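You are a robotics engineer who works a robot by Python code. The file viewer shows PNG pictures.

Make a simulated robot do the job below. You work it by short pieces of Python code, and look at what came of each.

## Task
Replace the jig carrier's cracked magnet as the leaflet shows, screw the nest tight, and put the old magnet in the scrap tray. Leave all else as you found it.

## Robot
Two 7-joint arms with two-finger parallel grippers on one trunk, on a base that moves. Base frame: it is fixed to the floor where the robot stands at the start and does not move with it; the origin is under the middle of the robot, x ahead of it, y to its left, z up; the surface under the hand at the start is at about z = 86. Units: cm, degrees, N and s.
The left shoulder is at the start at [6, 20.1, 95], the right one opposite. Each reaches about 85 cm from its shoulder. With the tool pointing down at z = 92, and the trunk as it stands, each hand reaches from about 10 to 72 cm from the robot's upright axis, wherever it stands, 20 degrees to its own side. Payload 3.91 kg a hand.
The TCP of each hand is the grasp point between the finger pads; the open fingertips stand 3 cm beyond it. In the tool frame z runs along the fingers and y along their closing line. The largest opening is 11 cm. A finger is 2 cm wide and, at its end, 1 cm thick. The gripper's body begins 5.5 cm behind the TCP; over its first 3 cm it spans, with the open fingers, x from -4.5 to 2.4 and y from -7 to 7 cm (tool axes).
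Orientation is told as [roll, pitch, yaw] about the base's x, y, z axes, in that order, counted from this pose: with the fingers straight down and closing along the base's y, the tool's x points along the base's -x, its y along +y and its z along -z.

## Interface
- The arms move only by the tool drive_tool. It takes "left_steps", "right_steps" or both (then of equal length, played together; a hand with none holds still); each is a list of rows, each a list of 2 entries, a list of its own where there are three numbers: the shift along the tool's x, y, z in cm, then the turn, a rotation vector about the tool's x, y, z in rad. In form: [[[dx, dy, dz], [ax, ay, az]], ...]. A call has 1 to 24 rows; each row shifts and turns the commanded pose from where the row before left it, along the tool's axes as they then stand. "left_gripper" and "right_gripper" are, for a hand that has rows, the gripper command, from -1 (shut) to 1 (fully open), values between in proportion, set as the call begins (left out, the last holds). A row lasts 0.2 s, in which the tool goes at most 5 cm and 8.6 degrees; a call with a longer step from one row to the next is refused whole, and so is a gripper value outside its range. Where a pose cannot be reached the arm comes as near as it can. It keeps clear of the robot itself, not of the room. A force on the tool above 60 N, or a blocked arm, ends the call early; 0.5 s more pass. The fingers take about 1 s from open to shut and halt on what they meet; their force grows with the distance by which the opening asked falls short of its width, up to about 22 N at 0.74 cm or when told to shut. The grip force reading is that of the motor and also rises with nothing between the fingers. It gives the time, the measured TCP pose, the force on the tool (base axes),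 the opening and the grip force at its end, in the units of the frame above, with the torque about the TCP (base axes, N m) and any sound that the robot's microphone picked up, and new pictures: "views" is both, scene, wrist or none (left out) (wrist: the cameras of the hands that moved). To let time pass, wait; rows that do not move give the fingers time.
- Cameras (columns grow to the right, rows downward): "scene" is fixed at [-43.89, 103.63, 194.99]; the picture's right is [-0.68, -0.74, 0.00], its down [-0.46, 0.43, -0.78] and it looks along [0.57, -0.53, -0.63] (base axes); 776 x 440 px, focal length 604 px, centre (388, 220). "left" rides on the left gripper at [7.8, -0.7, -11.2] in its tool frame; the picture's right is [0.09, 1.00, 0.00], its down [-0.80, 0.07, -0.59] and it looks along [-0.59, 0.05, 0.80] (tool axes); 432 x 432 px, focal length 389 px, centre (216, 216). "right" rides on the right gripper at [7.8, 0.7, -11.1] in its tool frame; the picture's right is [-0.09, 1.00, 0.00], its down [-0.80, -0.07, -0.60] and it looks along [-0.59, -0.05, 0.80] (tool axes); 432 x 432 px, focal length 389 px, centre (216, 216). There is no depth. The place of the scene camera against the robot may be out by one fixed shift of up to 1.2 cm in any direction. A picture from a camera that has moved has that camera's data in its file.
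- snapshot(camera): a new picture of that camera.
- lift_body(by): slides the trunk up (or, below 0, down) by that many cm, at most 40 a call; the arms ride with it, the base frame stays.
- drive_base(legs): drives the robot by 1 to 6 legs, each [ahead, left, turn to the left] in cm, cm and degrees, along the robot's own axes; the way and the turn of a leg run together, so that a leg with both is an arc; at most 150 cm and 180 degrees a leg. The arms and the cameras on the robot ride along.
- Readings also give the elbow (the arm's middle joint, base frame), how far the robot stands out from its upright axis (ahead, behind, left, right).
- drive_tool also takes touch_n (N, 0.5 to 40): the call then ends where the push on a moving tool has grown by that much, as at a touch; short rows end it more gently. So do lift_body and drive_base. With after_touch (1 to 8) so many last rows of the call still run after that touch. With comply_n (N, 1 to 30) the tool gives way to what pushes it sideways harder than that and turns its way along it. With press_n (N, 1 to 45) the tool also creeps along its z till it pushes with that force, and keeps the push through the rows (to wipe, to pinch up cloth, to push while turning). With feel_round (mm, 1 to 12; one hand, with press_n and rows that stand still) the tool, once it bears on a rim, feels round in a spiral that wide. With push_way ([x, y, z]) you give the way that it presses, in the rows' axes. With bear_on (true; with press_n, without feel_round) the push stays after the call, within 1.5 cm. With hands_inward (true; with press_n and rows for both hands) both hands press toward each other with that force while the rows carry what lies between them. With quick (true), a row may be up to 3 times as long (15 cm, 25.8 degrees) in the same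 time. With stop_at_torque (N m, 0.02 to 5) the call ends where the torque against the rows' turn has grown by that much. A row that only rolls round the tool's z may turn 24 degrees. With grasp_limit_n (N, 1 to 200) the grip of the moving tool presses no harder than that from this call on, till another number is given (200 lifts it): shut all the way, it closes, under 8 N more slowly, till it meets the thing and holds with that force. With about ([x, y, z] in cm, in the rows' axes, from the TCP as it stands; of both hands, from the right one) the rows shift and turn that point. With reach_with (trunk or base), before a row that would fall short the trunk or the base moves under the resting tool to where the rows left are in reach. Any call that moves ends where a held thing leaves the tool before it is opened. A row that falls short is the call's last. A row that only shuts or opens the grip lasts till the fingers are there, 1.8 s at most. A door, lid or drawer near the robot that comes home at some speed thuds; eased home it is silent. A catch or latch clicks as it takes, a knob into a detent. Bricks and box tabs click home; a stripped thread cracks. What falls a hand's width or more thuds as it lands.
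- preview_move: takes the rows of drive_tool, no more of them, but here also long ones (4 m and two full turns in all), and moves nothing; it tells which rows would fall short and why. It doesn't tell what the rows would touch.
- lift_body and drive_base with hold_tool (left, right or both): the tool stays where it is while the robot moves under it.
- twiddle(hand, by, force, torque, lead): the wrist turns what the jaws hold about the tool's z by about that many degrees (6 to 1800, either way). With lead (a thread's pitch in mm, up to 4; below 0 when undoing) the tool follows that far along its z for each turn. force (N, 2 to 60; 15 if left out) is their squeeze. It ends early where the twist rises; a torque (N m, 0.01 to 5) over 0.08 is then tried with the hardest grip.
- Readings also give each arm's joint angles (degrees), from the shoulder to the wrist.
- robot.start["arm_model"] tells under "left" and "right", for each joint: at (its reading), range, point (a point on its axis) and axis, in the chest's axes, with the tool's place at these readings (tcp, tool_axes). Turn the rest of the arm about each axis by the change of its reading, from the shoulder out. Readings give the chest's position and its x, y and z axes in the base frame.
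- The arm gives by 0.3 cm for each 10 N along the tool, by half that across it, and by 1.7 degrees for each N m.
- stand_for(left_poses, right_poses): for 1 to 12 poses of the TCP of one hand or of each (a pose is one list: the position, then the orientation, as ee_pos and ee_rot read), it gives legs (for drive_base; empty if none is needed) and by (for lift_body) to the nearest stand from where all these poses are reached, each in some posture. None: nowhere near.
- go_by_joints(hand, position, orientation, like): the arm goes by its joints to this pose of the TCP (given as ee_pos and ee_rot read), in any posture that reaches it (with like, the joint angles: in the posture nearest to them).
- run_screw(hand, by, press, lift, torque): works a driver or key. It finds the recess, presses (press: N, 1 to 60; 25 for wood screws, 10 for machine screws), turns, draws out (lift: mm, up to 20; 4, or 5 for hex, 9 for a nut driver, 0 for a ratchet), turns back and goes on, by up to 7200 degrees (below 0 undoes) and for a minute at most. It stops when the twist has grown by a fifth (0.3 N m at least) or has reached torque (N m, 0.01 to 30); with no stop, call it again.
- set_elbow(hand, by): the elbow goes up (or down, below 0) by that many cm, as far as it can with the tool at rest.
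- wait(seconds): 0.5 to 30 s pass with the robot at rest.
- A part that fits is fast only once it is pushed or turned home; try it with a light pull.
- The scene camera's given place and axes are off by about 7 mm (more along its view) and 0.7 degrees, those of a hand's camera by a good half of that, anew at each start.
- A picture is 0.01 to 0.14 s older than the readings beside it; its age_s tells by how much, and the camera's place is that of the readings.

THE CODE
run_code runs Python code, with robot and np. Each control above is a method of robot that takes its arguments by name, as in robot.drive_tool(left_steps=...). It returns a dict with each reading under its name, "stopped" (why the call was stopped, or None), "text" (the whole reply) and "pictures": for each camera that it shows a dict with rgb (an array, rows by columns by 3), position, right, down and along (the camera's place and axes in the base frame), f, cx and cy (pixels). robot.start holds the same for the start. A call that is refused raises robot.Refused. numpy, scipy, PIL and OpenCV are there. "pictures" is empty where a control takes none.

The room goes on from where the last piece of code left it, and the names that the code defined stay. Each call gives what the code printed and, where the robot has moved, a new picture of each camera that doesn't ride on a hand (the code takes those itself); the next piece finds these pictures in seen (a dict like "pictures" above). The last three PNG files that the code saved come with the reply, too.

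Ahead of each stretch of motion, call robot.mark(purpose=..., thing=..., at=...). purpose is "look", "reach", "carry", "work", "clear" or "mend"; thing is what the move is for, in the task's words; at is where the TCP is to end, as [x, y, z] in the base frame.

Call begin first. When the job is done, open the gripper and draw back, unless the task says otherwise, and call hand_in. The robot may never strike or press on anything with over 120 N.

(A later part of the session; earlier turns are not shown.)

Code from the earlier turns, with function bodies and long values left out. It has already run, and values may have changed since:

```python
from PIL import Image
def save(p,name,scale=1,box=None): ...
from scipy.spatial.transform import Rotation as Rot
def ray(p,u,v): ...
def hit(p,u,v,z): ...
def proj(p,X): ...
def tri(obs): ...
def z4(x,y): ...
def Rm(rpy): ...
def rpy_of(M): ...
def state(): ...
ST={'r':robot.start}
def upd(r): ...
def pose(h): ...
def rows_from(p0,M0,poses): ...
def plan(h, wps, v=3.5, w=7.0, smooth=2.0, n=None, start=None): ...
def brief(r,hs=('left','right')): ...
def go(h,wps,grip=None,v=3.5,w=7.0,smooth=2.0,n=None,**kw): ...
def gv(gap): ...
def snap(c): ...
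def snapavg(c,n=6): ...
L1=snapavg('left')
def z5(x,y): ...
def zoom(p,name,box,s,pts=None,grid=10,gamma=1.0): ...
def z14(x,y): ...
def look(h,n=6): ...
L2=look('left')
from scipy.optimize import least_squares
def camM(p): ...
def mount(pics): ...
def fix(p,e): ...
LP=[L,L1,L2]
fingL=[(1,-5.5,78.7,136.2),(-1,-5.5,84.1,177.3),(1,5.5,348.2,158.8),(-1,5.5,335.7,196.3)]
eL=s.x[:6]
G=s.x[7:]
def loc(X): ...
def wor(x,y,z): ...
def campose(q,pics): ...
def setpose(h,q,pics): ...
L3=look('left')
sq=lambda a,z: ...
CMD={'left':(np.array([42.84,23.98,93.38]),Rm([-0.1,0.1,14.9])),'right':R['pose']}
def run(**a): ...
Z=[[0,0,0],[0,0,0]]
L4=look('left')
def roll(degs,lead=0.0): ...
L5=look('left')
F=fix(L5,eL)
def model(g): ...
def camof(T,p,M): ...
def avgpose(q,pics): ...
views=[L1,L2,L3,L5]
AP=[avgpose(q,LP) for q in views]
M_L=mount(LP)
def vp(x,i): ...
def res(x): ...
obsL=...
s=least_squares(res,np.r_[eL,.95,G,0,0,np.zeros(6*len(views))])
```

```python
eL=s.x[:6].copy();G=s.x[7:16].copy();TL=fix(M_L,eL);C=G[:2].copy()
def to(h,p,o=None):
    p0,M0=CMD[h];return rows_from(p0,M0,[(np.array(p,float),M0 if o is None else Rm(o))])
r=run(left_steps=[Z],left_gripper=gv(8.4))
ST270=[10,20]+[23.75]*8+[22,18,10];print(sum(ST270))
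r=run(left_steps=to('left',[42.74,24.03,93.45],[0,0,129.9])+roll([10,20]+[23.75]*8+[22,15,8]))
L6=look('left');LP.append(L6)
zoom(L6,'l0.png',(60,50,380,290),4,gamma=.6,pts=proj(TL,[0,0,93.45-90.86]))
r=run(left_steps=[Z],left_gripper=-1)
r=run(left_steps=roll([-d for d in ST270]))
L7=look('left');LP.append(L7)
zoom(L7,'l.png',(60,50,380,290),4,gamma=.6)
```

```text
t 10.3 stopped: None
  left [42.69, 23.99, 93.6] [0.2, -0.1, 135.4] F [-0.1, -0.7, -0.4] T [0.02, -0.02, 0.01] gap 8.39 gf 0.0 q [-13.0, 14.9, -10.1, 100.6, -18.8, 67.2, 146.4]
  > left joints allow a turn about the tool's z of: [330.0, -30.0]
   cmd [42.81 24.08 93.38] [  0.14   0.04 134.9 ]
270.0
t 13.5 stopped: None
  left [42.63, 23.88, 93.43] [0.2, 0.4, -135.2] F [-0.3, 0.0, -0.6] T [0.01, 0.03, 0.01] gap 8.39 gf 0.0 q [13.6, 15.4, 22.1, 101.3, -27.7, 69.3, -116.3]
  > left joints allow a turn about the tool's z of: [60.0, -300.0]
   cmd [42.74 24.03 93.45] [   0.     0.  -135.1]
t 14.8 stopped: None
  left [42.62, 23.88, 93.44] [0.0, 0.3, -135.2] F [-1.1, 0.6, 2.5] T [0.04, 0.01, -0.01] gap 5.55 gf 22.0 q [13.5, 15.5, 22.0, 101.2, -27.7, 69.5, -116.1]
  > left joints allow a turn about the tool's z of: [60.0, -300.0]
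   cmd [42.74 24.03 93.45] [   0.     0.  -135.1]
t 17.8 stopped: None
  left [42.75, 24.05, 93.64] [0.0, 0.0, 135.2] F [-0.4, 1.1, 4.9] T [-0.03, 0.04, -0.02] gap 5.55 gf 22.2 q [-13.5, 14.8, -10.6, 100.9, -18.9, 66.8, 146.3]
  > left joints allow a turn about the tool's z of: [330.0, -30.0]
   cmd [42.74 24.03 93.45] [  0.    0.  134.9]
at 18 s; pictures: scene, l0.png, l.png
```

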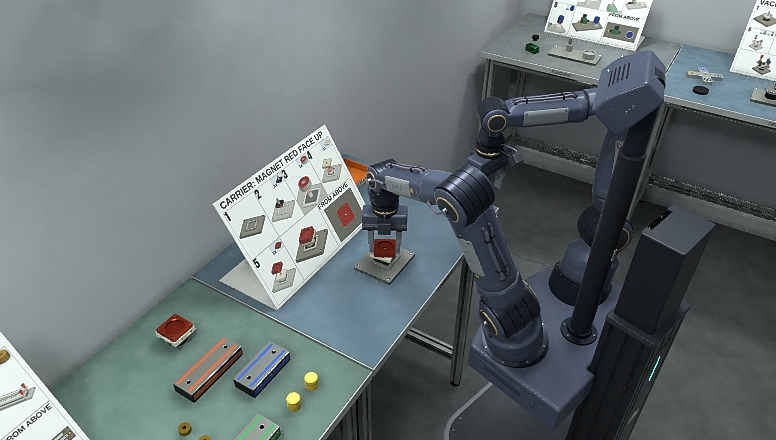

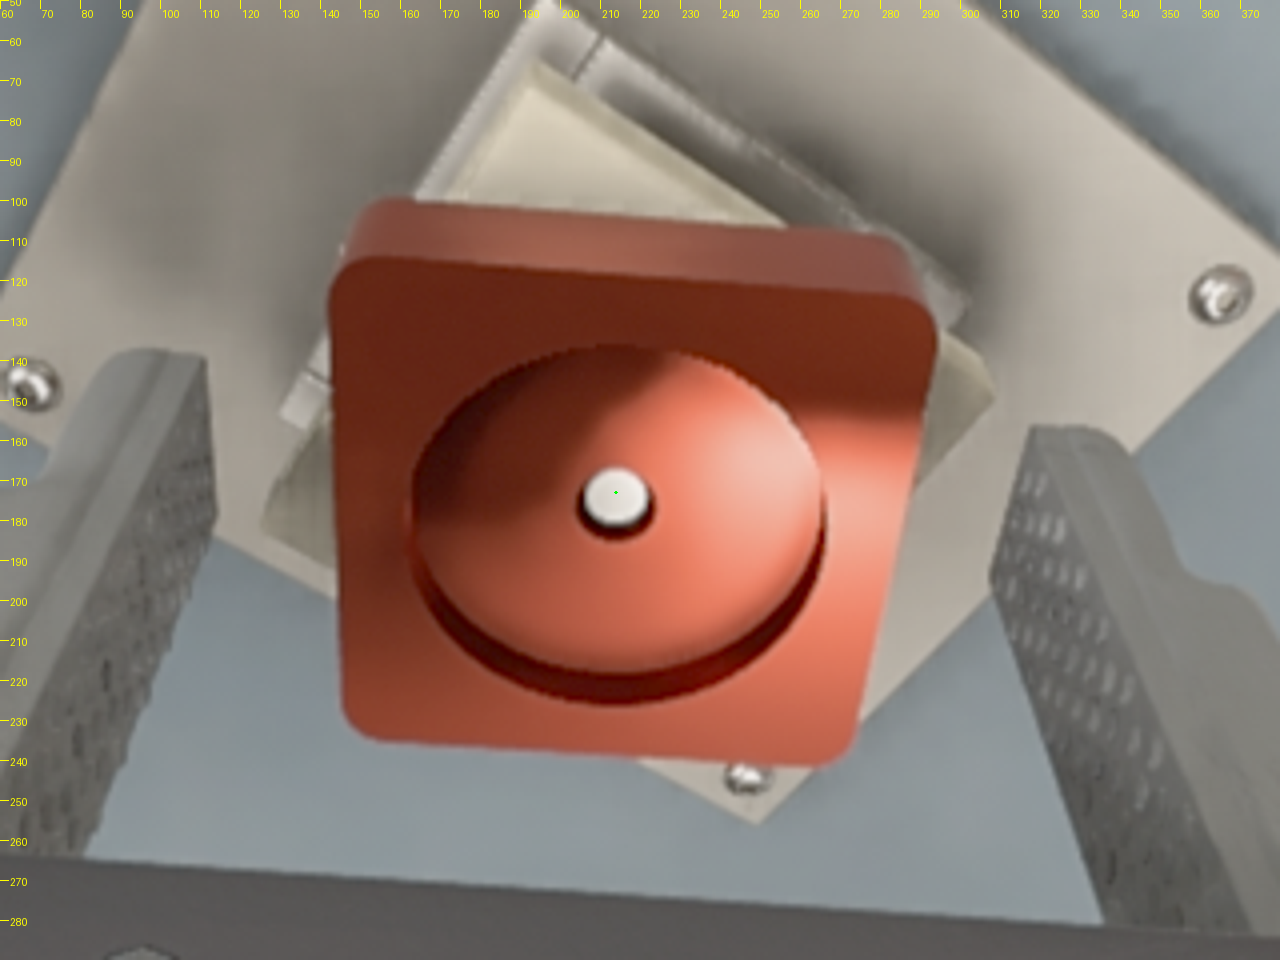

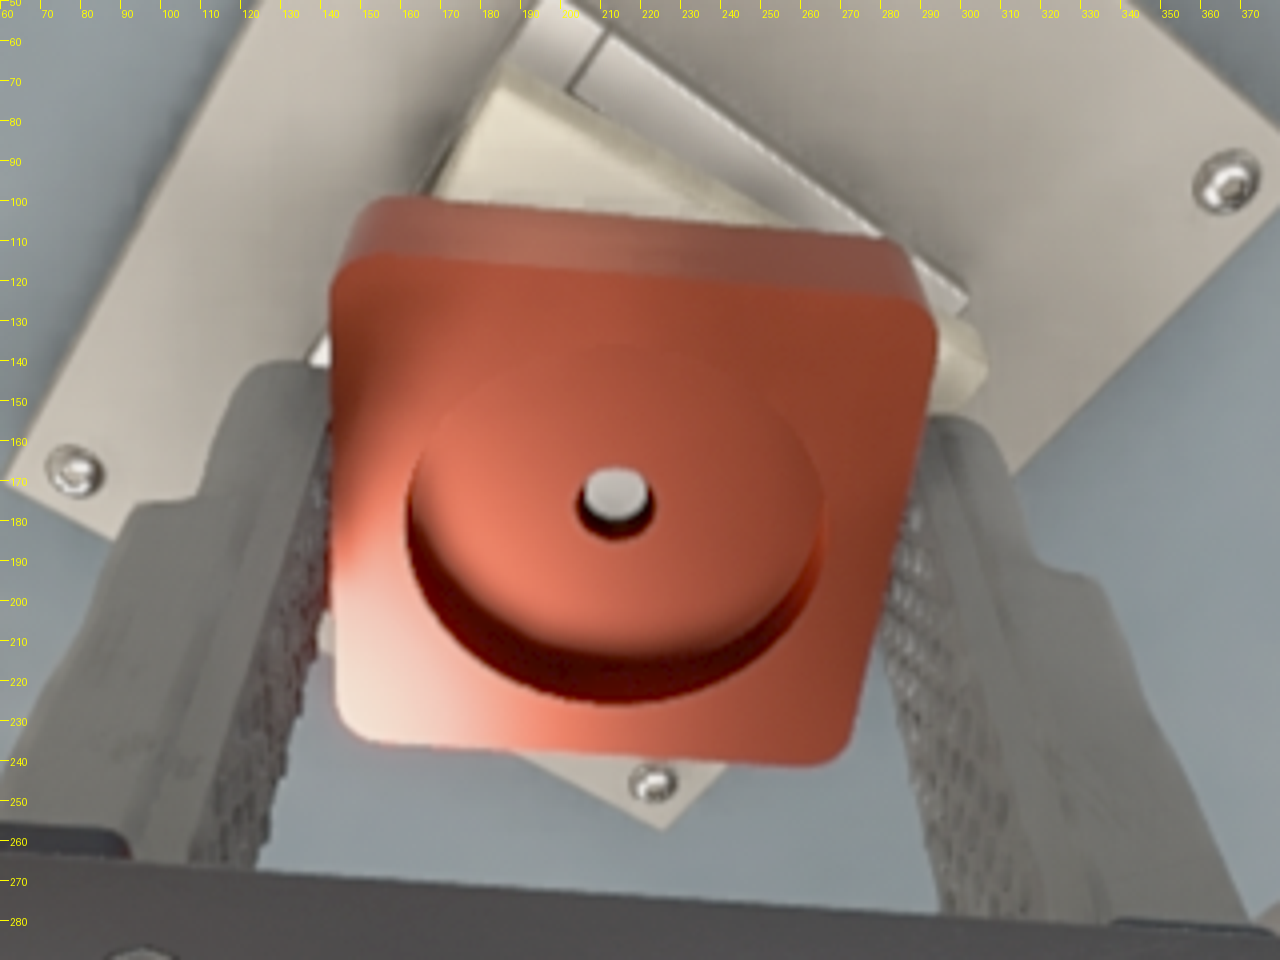

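```python
def stroke_undo(k):
    t0=ST['r']['t']
    r=run(left_steps=[Z,Z]+roll(ST270),left_gripper=gv(8.4));print('dur',r['t']-t0)
    if r['stopped']: return None
    a=look('left');LP.append(a)
    waits=r['t']-t0>3.9
    rows=roll([-d for d in ST270]);
    rows=rows[:-1]+[[[0,0,-0.075],[0,0,float(np.radians(-8))]]];rows[-2]=roll([-20])[0]
    if waits: r=run(left_steps=[Z]+rows,left_gripper=-1)
    else:
        run(left_steps=[Z],left_gripper=-1);r=run(left_steps=rows)
    b=look('left');LP.append(b);return a,b
def strip(ps,name,box,s,gamma=.6):
    ims=[]
    for q in ps:
        zoom(q,'/tmp/t.png',box,s,gamma=gamma);ims.append(Image.open('/tmp/t.png').copy())
    c=Image.new('RGB',(sum(i.width for i in ims),ims[0].height));x=0
    for i in ims: c.paste(i,(x,0));x+=i.width
    c.save(name)
UN=[]
for k in range(2):
    o=stroke_undo(k);UN.append(o)
    if o is None or ST['r']['stopped'] or abs(ST['r']['left_finger_gap']-5.56)>.15: break
strip([L4,L7]+[u[1] for u in UN],'st.png',(195,155,235,195),9)
zoom(UN[-1][1],'l.png',(60,50,380,290),4,gamma=.6)
```

```text
t 22.3 stopped: None
  left [42.76, 23.96, 93.44] [0.1, 0.1, -135.2] F [-0.7, 0.4, 0.2] T [-0.03, 0.0, 0.01] gap 8.36 gf 0.0 q [13.5, 15.6, 21.8, 101.0, -27.6, 69.5, -116.5]
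  > left joints allow a turn about the tool's z of: [60.0, -300.0]
   cmd [42.74 24.03 93.45] [   0.     0.  -135.1]
dur 4.5
t 26.1 stopped: None
  left [42.68, 23.92, 93.51] [-0.2, 0.2, 135.0] F [1.0, -2.4, 2.2] T [-0.08, 0.12, 0.0] gap 5.59 gf 21.9 q [-13.9, 14.7, -11.0, 101.0, -18.8, 66.5, 146.0]
  > left joints allow a turn about the tool's z of: [330.0, -30.0]
   cmd [42.74 24.03 93.53] [  0.    0.  134.9]
t 30.0 stopped: None
  left [42.85, 23.96, 93.49] [0.2, 0.0, -135.4] F [-0.2, -0.2, 0.7] T [-0.02, 0.0, 0.0] gap 8.36 gf 0.0 q [13.1, 15.5, 21.3, 100.9, -27.2, 69.6, -117.1]
  > left joints allow a turn about the tool's z of: [60.0, -300.0]
   cmd [42.74 24.03 93.53] [   0.     0.  -135.1]
dur 3.8999999999999986
t 31.3 stopped: None
  left [42.87, 23.96, 93.51] [0.2, 0.1, -135.1] F [0.2, 0.8, 1.7] T [-0.02, 0.01, 0.02] gap 5.57 gf 21.9 q [13.0, 15.5, 21.2, 100.8, -27.2, 69.6, -116.7]
  > left joints allow a turn about the tool's z of: [60.0, -300.0]
   cmd [42.74 24.03 93.53] [   0.     0.  -135.1]
t 34.3 stopped: None
  left [42.79, 23.93, 93.72] [0.0, 0.0, 134.7] F [0.4, -1.8, -0.3] T [-0.1, 0.09, -0.04] gap 5.57 gf 22.2 q [-14.5, 14.8, -11.7, 100.7, -18.6, 66.8, 145.5]
  > left joints allow a turn about the tool's z of: [330.0, -30.0]
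   cmd [42.74 24.03 93.6 ] [  0.    0.  134.9]
at 34 s; pictures: scene, t.png, st.png, l.png
```

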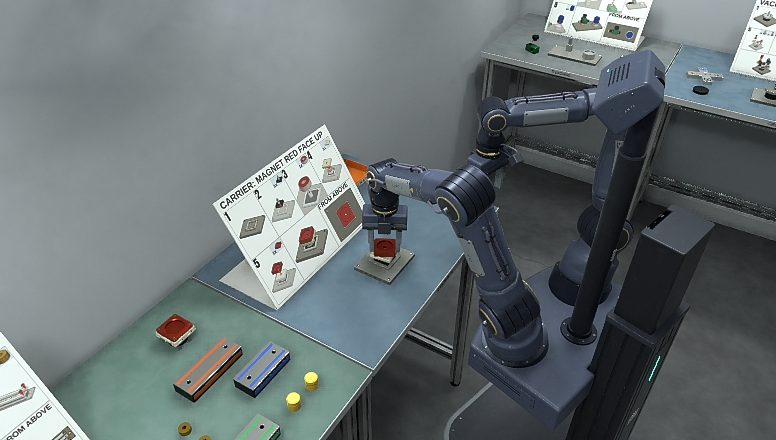

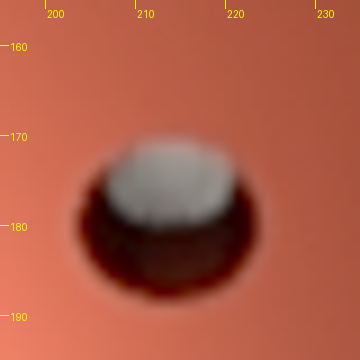

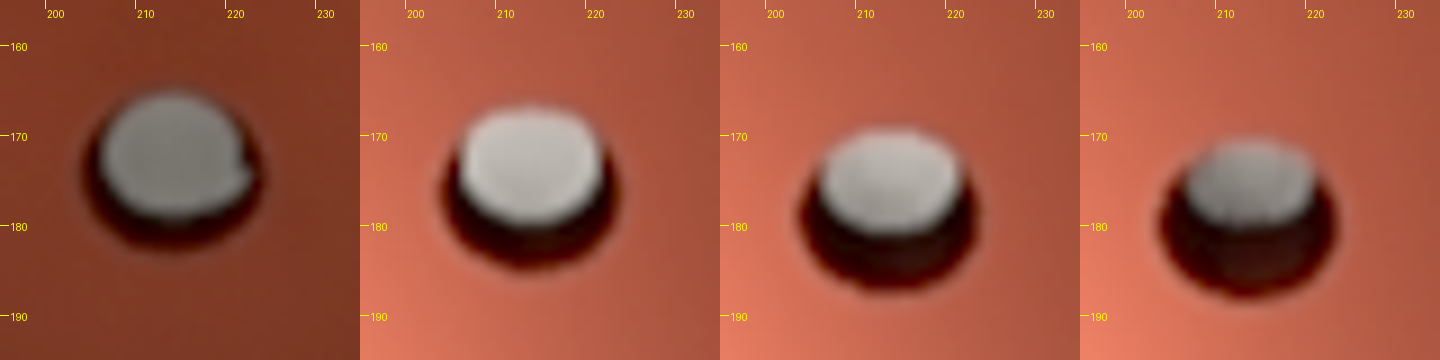

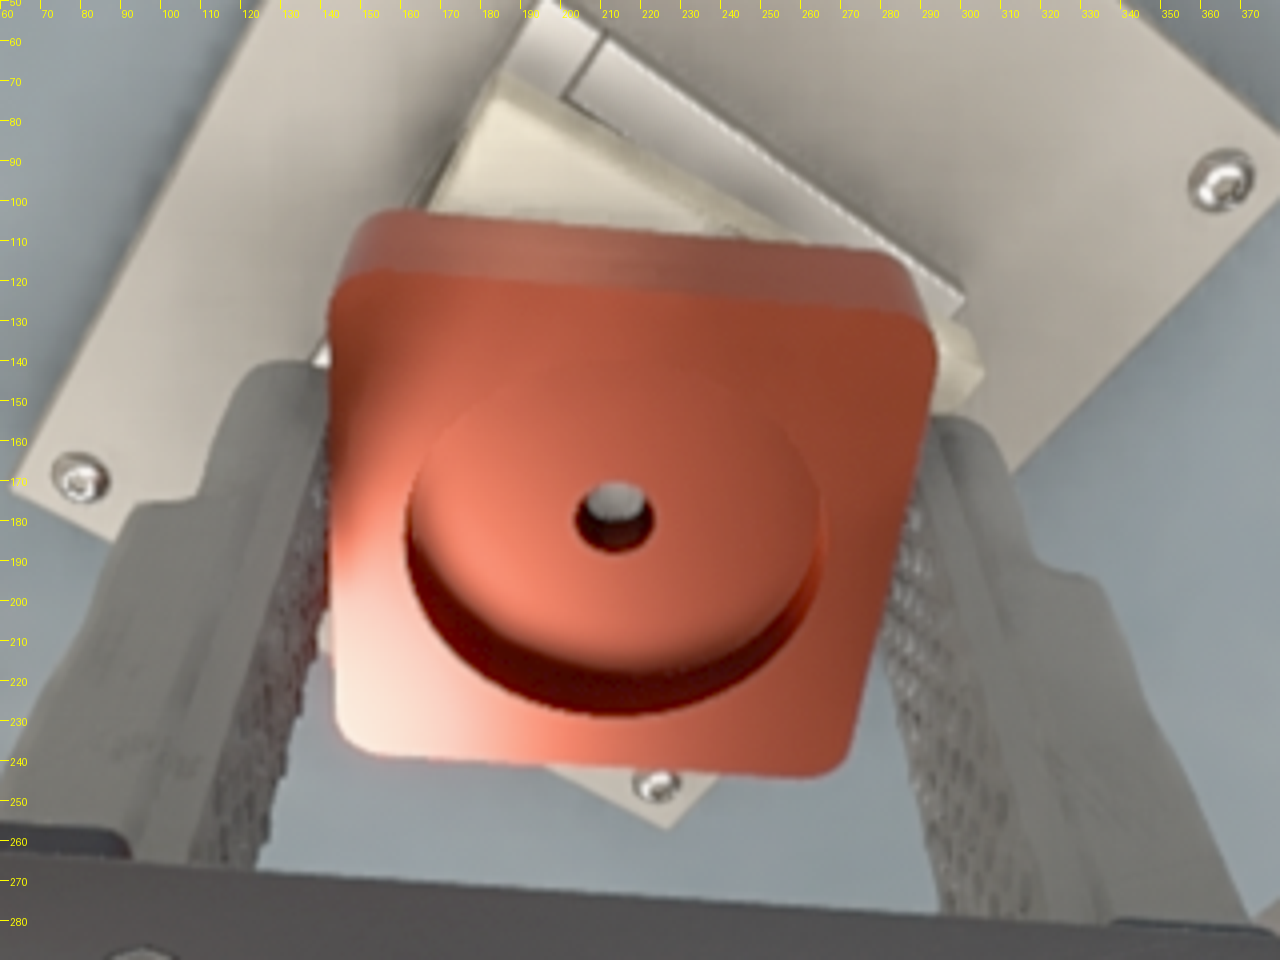

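```python
import io
def zimg(p,box,s,pts=None,grid=10,gamma=1.0):
    b=io.BytesIO();b.name='x.png';zoom(p,b,box,s,pts,grid,gamma);b.seek(0);return Image.open(b).copy()
def strip(ps,name,box,s,gamma=.6,cols=4):
    ims=[zimg(q,box,s,gamma=gamma) for q in ps];w,h=ims[0].size;cols=min(cols,len(ims))
    c=Image.new('RGB',(w*cols,h*(-(-len(ims)//cols))))
    for k,i in enumerate(ims): c.paste(i,(w*(k%cols),h*(k//cols)))
    c.save(name)
seq=[L4,L5,L6,L7,UN[0][0],UN[0][1],UN[1][0],UN[1][1]]
strip(seq,'st.png',(195,155,235,195),9)
def gapmeas(q):
    a=q['rgb'][160:200,211:217].astype(float).mean(1);Rr=a[:,0];B=a[:,2]
    i=np.argmin(Rr[8:])+8
    def cross(y,i,step,hi):
        th=(y[i]+hi)/2;j=i
        while y[j+step]<th: j+=step
        return j+step*(th-y[j])/(y[j+step]-y[j])+160.5
    f=cross(Rr,i,1,Rr[i+5:i+8].mean());st=cross(B,i,-1,B[max(i-14,0):i].max())
    return round(st,2),round(f,2),round(f-st,2)
for q in seq: print(gapmeas(q))
zoom(snapavg('scene'),'s.png',(350,220,420,290),12)
```

```text
(np.float64(178.48), np.float64(182.87), np.float64(4.38))
(np.float64(178.36), np.float64(182.93), np.float64(4.58))
(np.float64(180.5), np.float64(185.15), np.float64(4.65))
(np.float64(179.09), np.float64(185.06), np.float64(5.97))
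(np.float64(182.01), np.float64(187.81), np.float64(5.8))
(np.float64(179.99), np.float64(187.19), np.float64(7.2))
(np.float64(181.09), np.float64(187.99), np.float64(6.9))
(np.float64(179.04), np.float64(186.79), np.float64(7.75))
at 34 s; pictures: st.png, s.png
```

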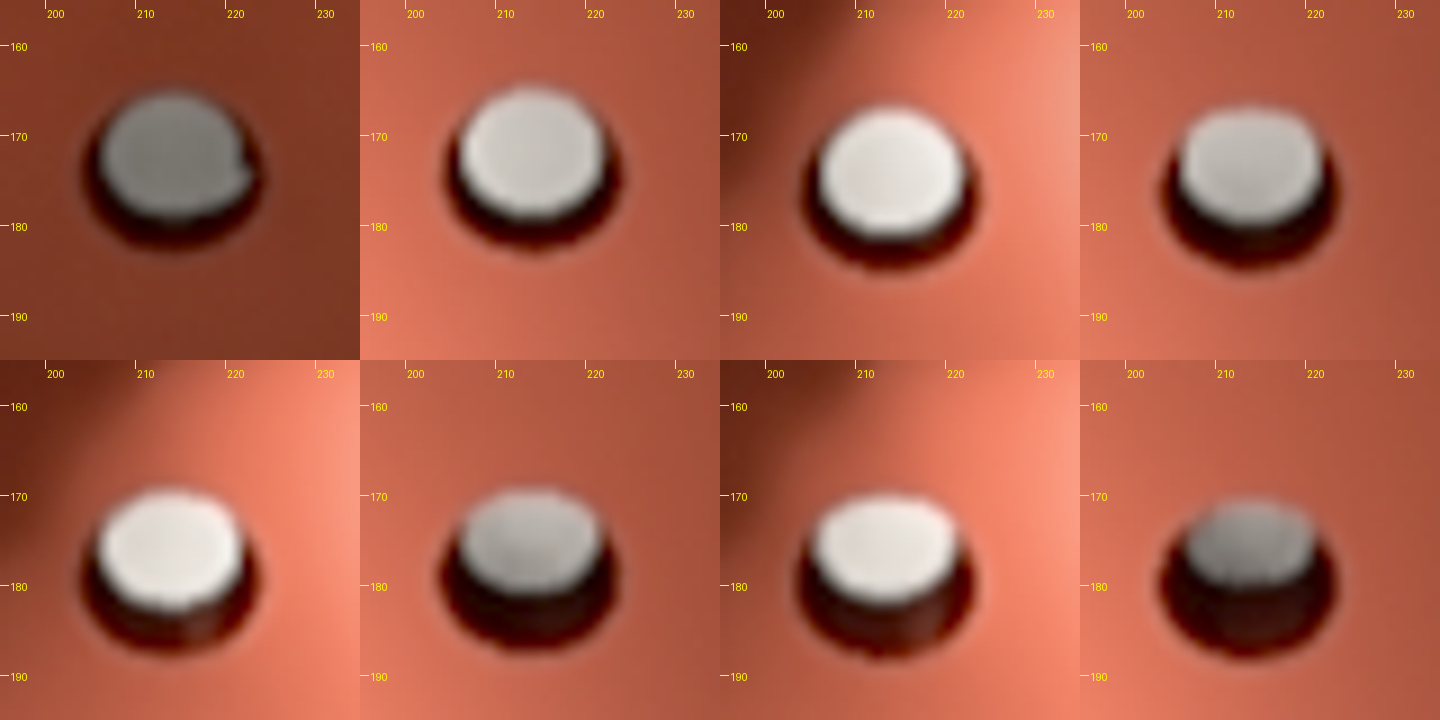

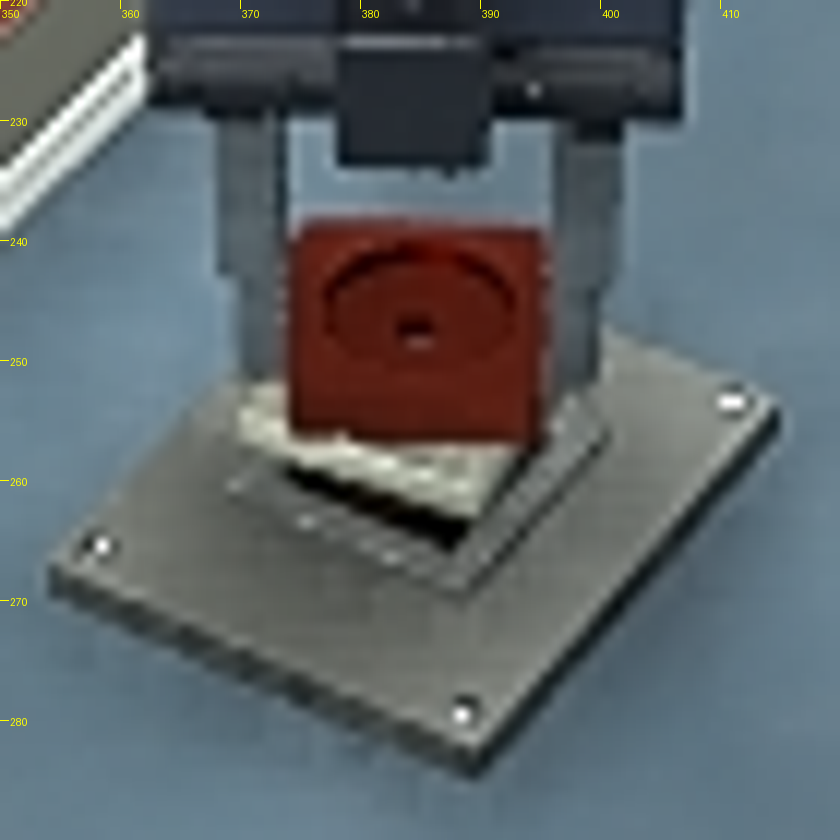

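```python
r=run(left_steps=[[[0,0,-0.15],[0,0,0]]]*2)
L8=look('left');LP.append(L8)
print(gapmeas(L8))
strip([UN[1][1],L8],'l.png',(130,50,320,260),4)
```

```text
t 35.2 stopped: None
  left [42.74, 23.96, 93.86] [-0.2, 0.2, 134.8] F [0.1, -1.6, -3.5] T [-0.05, -0.02, -0.01] gap 5.57 gf 21.7 q [-14.7, 14.5, -11.7, 100.8, -18.7, 67.0, 145.8]
  > left joints allow a turn about the tool's z of: [330.0, -30.0]
   cmd [42.74 24.03 93.9 ] [  0.    0.  134.9]
(np.float64(179.21), np.float64(186.8), np.float64(7.6))
at 35 s; pictures: scene, l.png
```

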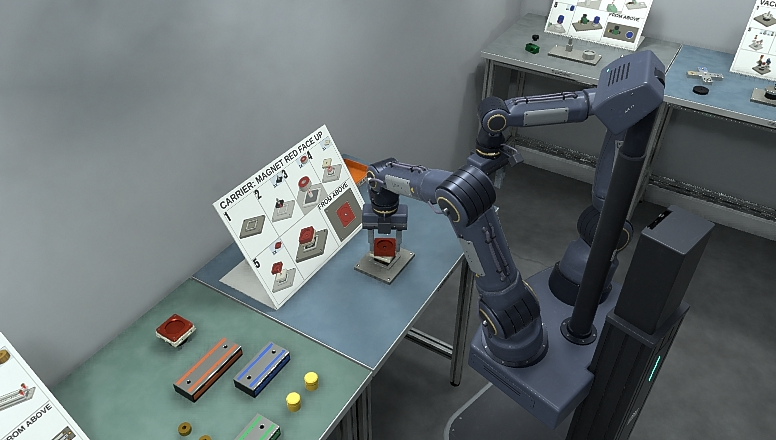

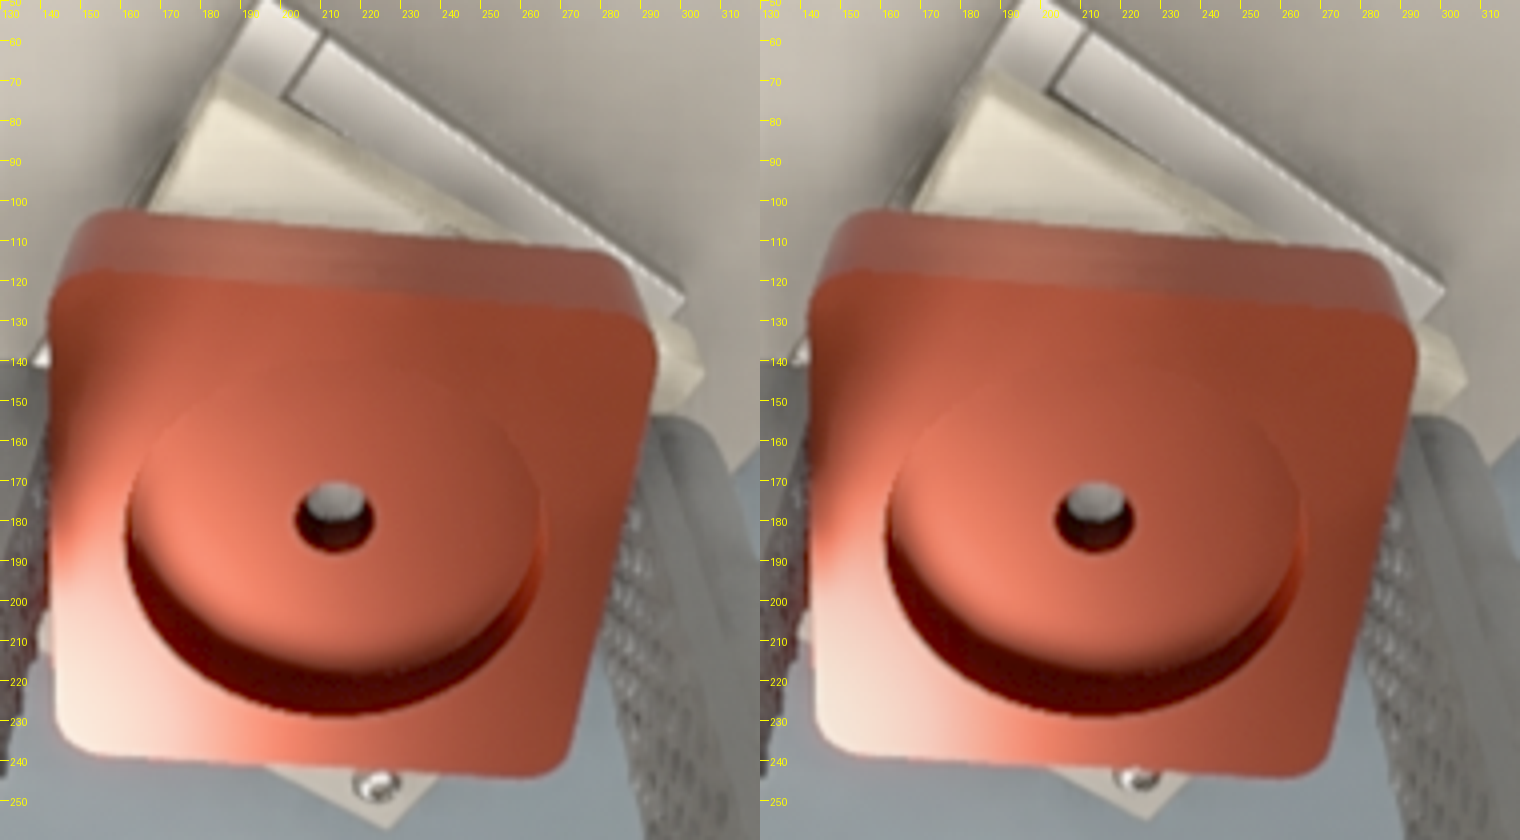

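```python
r=run(left_steps=[[[0,0,0.25],[0,0,0]]])
def stroke_undo(up=0.09):
    r=run(left_steps=[Z]+roll(ST270),left_gripper=gv(8.4))
    if r['stopped']: return None
    a=look('left');LP.append(a)
    rows=roll([-d for d in ST270])
    rows=rows[:-1]+[[[0,0,-up],[0,0,float(np.radians(-8))]]];rows[-2]=roll([-20])[0]
    r=run(left_steps=[Z]+rows,left_gripper=-1)
    b=look('left');LP.append(b);print('GAP',gapmeas(a),gapmeas(b));return a,b
for k in range(2):
    o=stroke_undo();UN.append(o)
    if o is None or ST['r']['stopped'] or abs(ST['r']['left_finger_gap']-5.56)>.15: break
    if gapmeas(o[1])[2]-gapmeas(UN[-2][1])[2]<0.4: break
strip([q for u in UN for q in u],'st.png',(195,155,235,195),9)
zoom(UN[-1][1],'l.png',(60,50,380,290),4,gamma=.6)
```

```text
t 35.9 stopped: None
  left [42.65, 24.06, 93.71] [0.0, 0.2, 135.0] F [0.6, -1.5, -2.4] T [-0.06, -0.06, -0.01] gap 5.57 gf 22.2 q [-14.4, 14.6, -11.7, 100.9, -18.5, 66.7, 145.5]
  > left joints allow a turn about the tool's z of: [330.0, -30.0]
   cmd [42.74 24.03 93.65] [  0.    0.  134.9]
t 39.5 stopped: None
  left [42.6, 24.0, 93.79] [0.4, 0.0, -135.4] F [-0.4, -0.5, -0.3] T [0.04, 0.01, -0.01] gap 8.35 gf 0.0 q [14.7, 15.2, 23.3, 100.9, -27.5, 69.9, -116.8]
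  > left joints allow a turn about the tool's z of: [60.0, -300.0]
   cmd [42.74 24.03 93.65] [   0.     0.  -135.1]
t 43.1 stopped: None
  left [42.8, 24.07, 93.77] [0.2, 0.2, 134.8] F [0.0, 0.4, 2.8] T [0.03, 0.06, 0.01] gap 5.57 gf 21.7 q [-15.3, 14.8, -12.8, 100.4, -18.1, 67.2, 145.0]
  > left joints allow a turn about the tool's z of: [330.0, -30.0]
   cmd [42.74 24.03 93.74] [  0.    0.  134.9]
GAP (np.float64(176.54), np.float64(183.77), np.float64(7.23)) (np.float64(175.55), np.float64(181.69), np.float64(6.14))
at 43 s; pictures: scene, st.png, l.png
```

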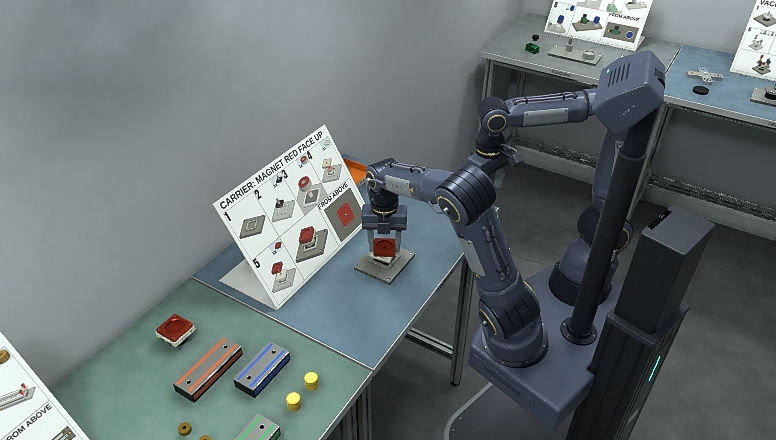

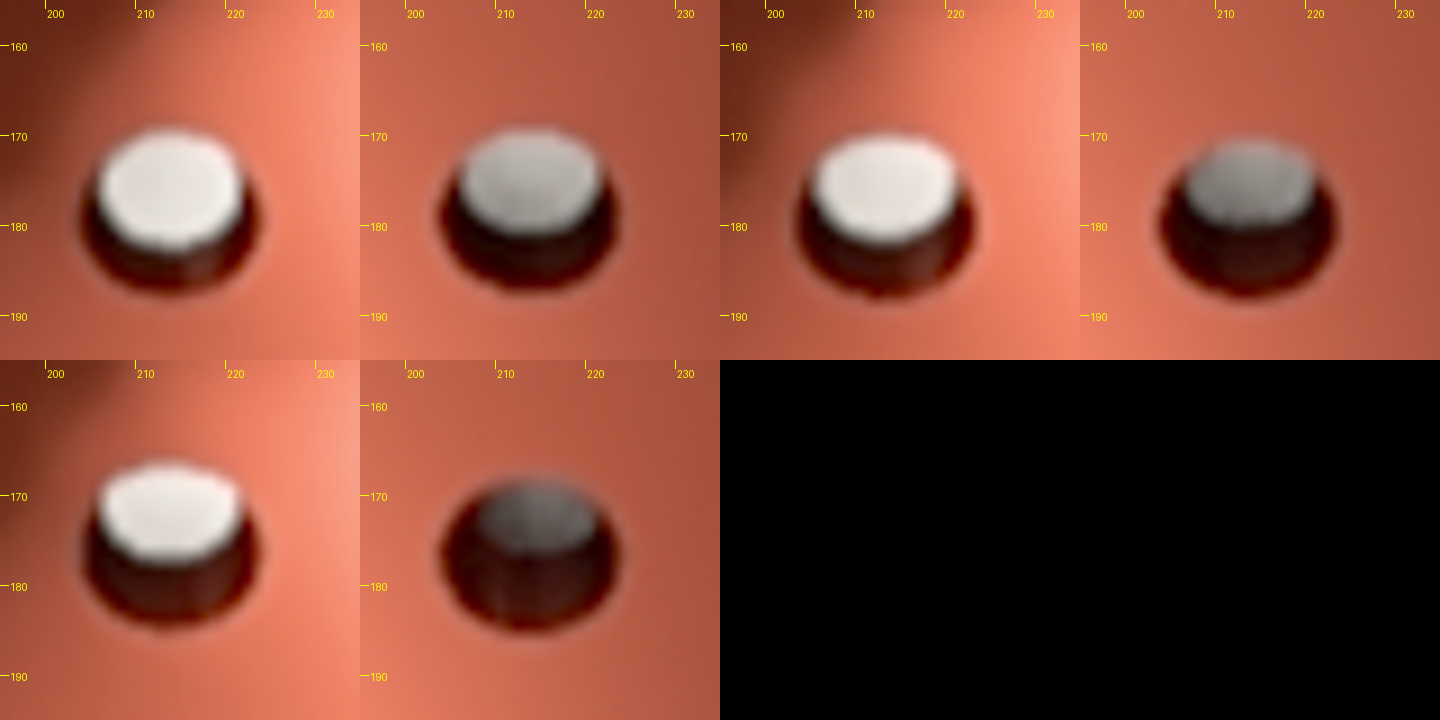

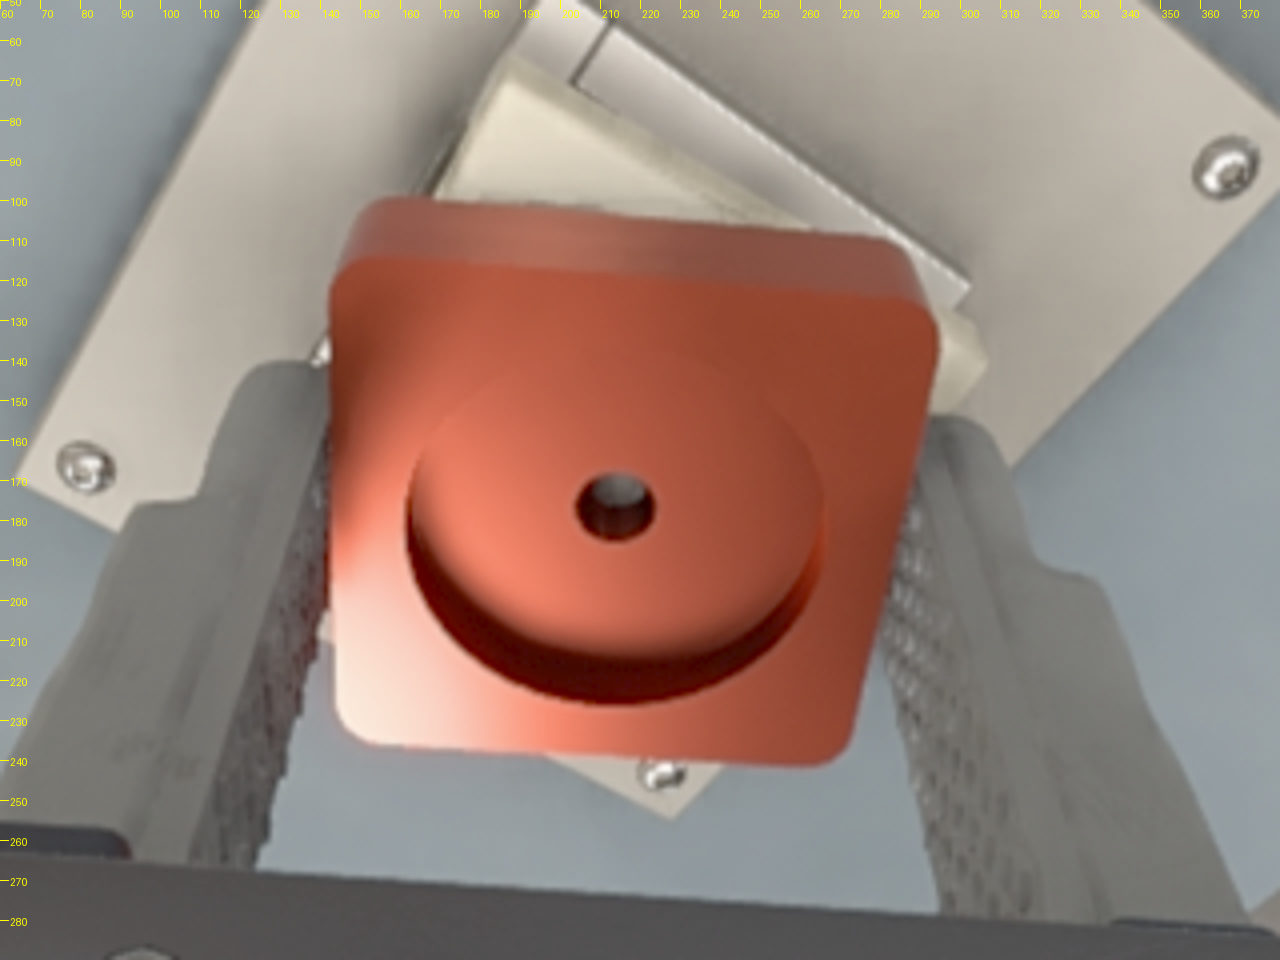

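```python
def gapmeas(q):
    a=q['rgb'][160:200,211:217].astype(float).mean(1)
    def pk(g,lo,hi):
        i=lo+np.argmax(g[lo:hi]);w=np.clip(g[i-1:i+2],0,None);return i+(w[2]-w[0])/w.sum()+161
    f=pk(np.diff(a[:,0]),18,36);st=pk(-np.diff(a[:,2]),int(f-161-15),int(f-161-2))
    return round(float(st),2),round(float(f),2),round(float(f-st),2)
for q in [L4,L5,L6,L7]+[q for u in UN for q in u]: print(gapmeas(q))
for k in range(2):
    o=stroke_undo(0.08);UN.append(o)
    if o is None or ST['r']['stopped'] or abs(ST['r']['left_finger_gap']-5.56)>.15: break
    if gapmeas(o[1])[2]-gapmeas(UN[-2][1])[2]<0.4: break
strip([q for u in UN[-4:] for q in u],'st.png',(195,155,235,195),9,gamma=.5)
zoom(UN[-1][1],'l.png',(60,50,380,290),4,gamma=.6)
```

```text
(178.45, 182.93, 4.48)
(178.26, 182.97, 4.71)
(180.42, 185.15, 4.72)
(179.21, 185.1, 5.89)
(181.98, 187.91, 5.93)
(180.35, 187.72, 7.37)
(181.08, 188.21, 7.12)
(179.3, 188.25, 8.95)
(176.77, 184.93, 8.16)
(176.13, 185.67, 9.54)
t 46.8 stopped: None
  left [42.62, 24.02, 93.85] [0.1, -0.2, -135.4] F [-0.6, 0.0, 0.4] T [0.0, 0.03, -0.04] gap 8.38 gf 0.0 q [14.4, 15.4, 23.0, 100.5, -27.4, 70.4, -116.9]
  > left joints allow a turn about the tool's z of: [60.0, -300.0]
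   cmd [42.74 24.03 93.74] [   0.     0.  -135.1]
t 50.4 stopped: None
  left [42.64, 24.02, 93.8] [0.0, 0.2, 134.9] F [0.8, 0.4, -0.4] T [0.02, -0.05, 0.0] gap 5.59 gf 21.8 q [-15.5, 14.6, -13.0, 100.7, -18.1, 66.9, 145.2]
  > left joints allow a turn about the tool's z of: [330.0, -30.0]
   cmd [42.74 24.03 93.82] [  0.    0.  134.9]
GAP (175.91, 184.65, 8.75) (176.17, 185.21, 9.04)
at 50 s; pictures: scene, st.png, l.png
```

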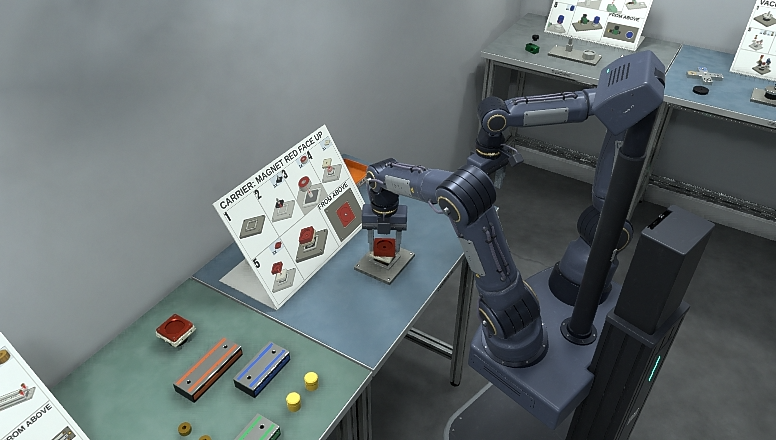

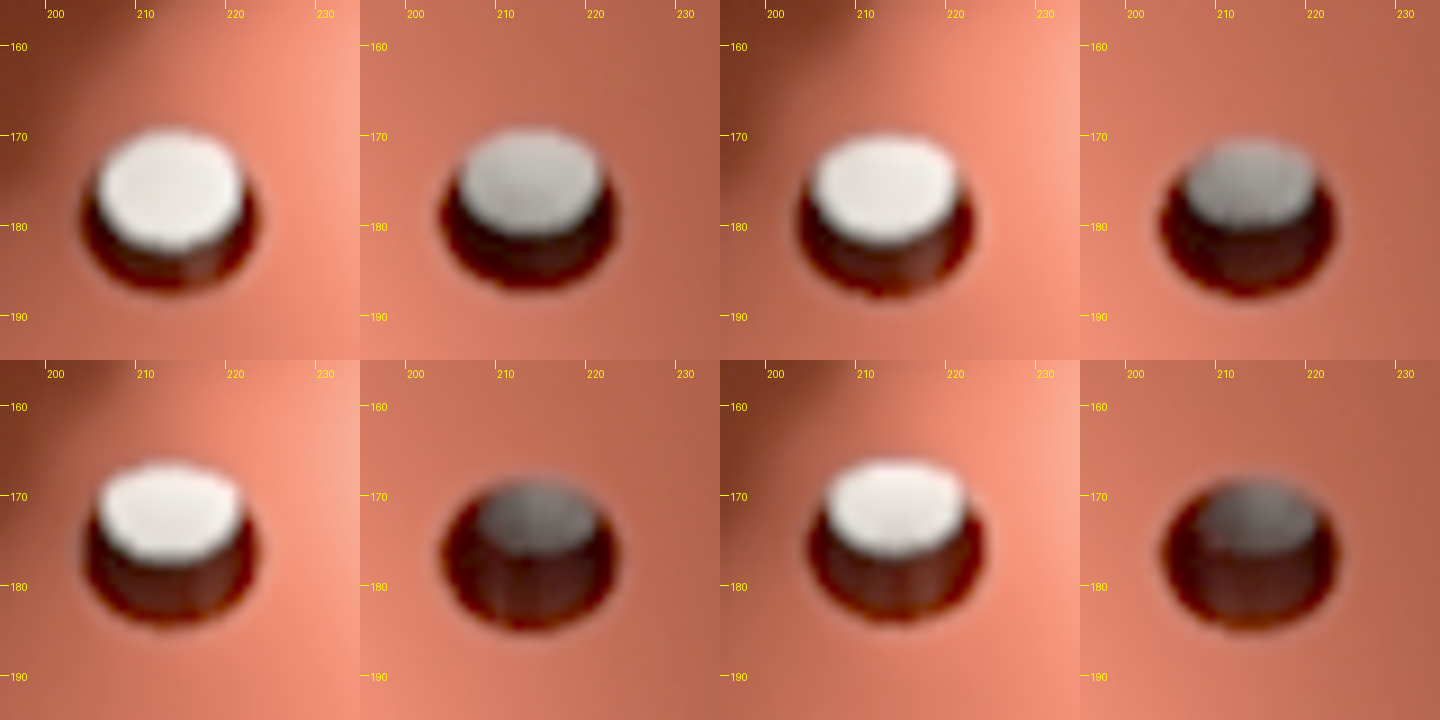

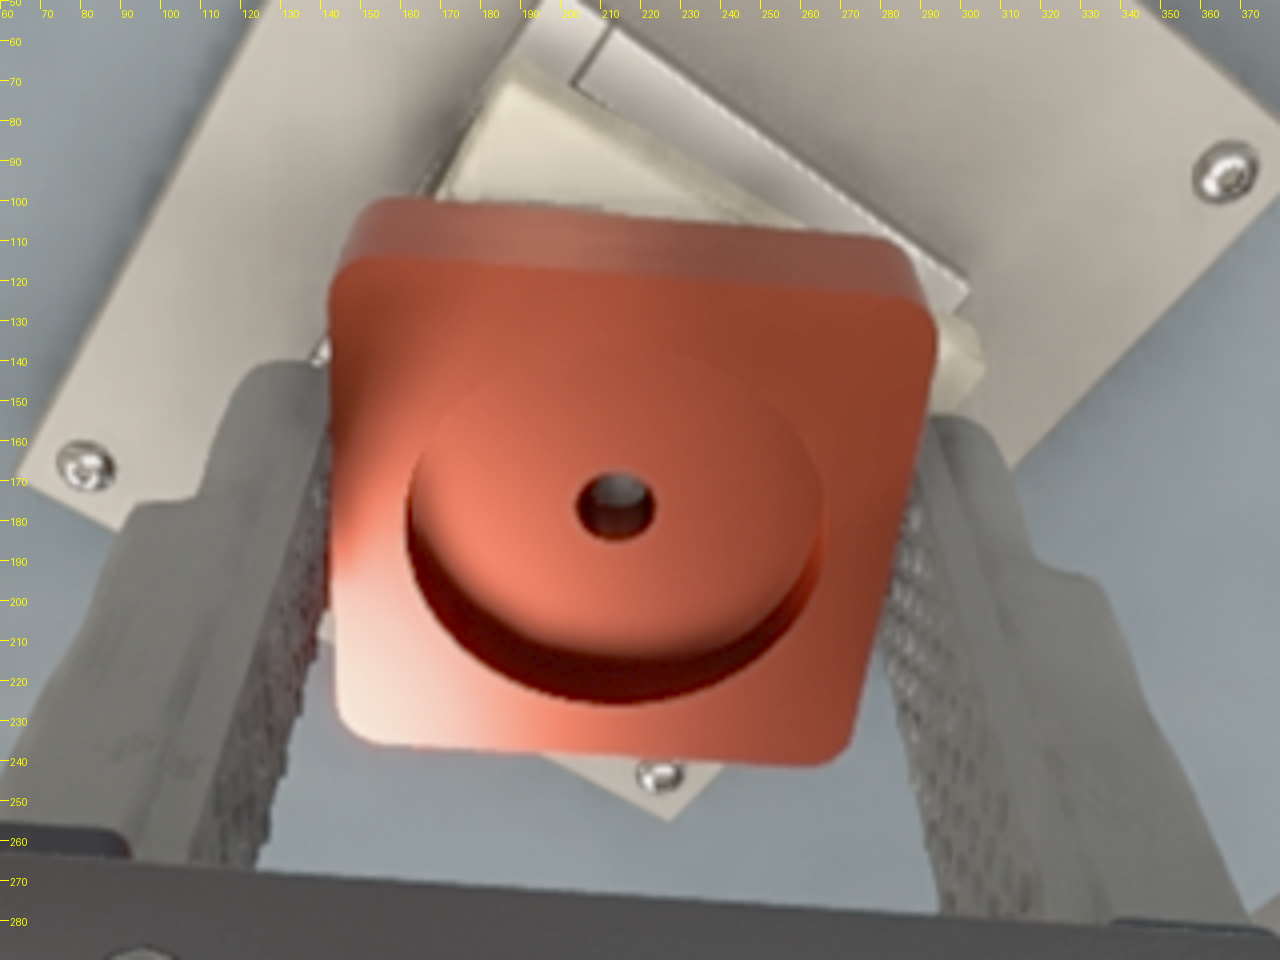

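```python
robot.mark(purpose='carry',thing='nest',at=[42.74,24.03,94.2])
r=run(left_steps=[[[0,0,-0.2],[0,0,0]]]*2)
L9=look('left');LP.append(L9)
print(gapmeas(L9))
strip([UN[-1][1],L9],'l.png',(130,50,320,260),4)
```

```text
t 51.0 stopped: None
  left [42.67, 24.0, 94.27] [0.0, 0.3, 134.8] F [-0.3, -0.1, 0.2] T [0.01, -0.02, -0.04] gap 5.59 gf 21.9 q [-15.7, 14.2, -12.9, 100.3, -18.1, 67.7, 145.1]
  > left joints allow a turn about the tool's z of: [330.0, -30.0]
   cmd [42.74 24.03 94.22] [  0.    0.  134.9]
(176.0, 185.22, 9.22)
at 51 s; pictures: scene, l.png
```

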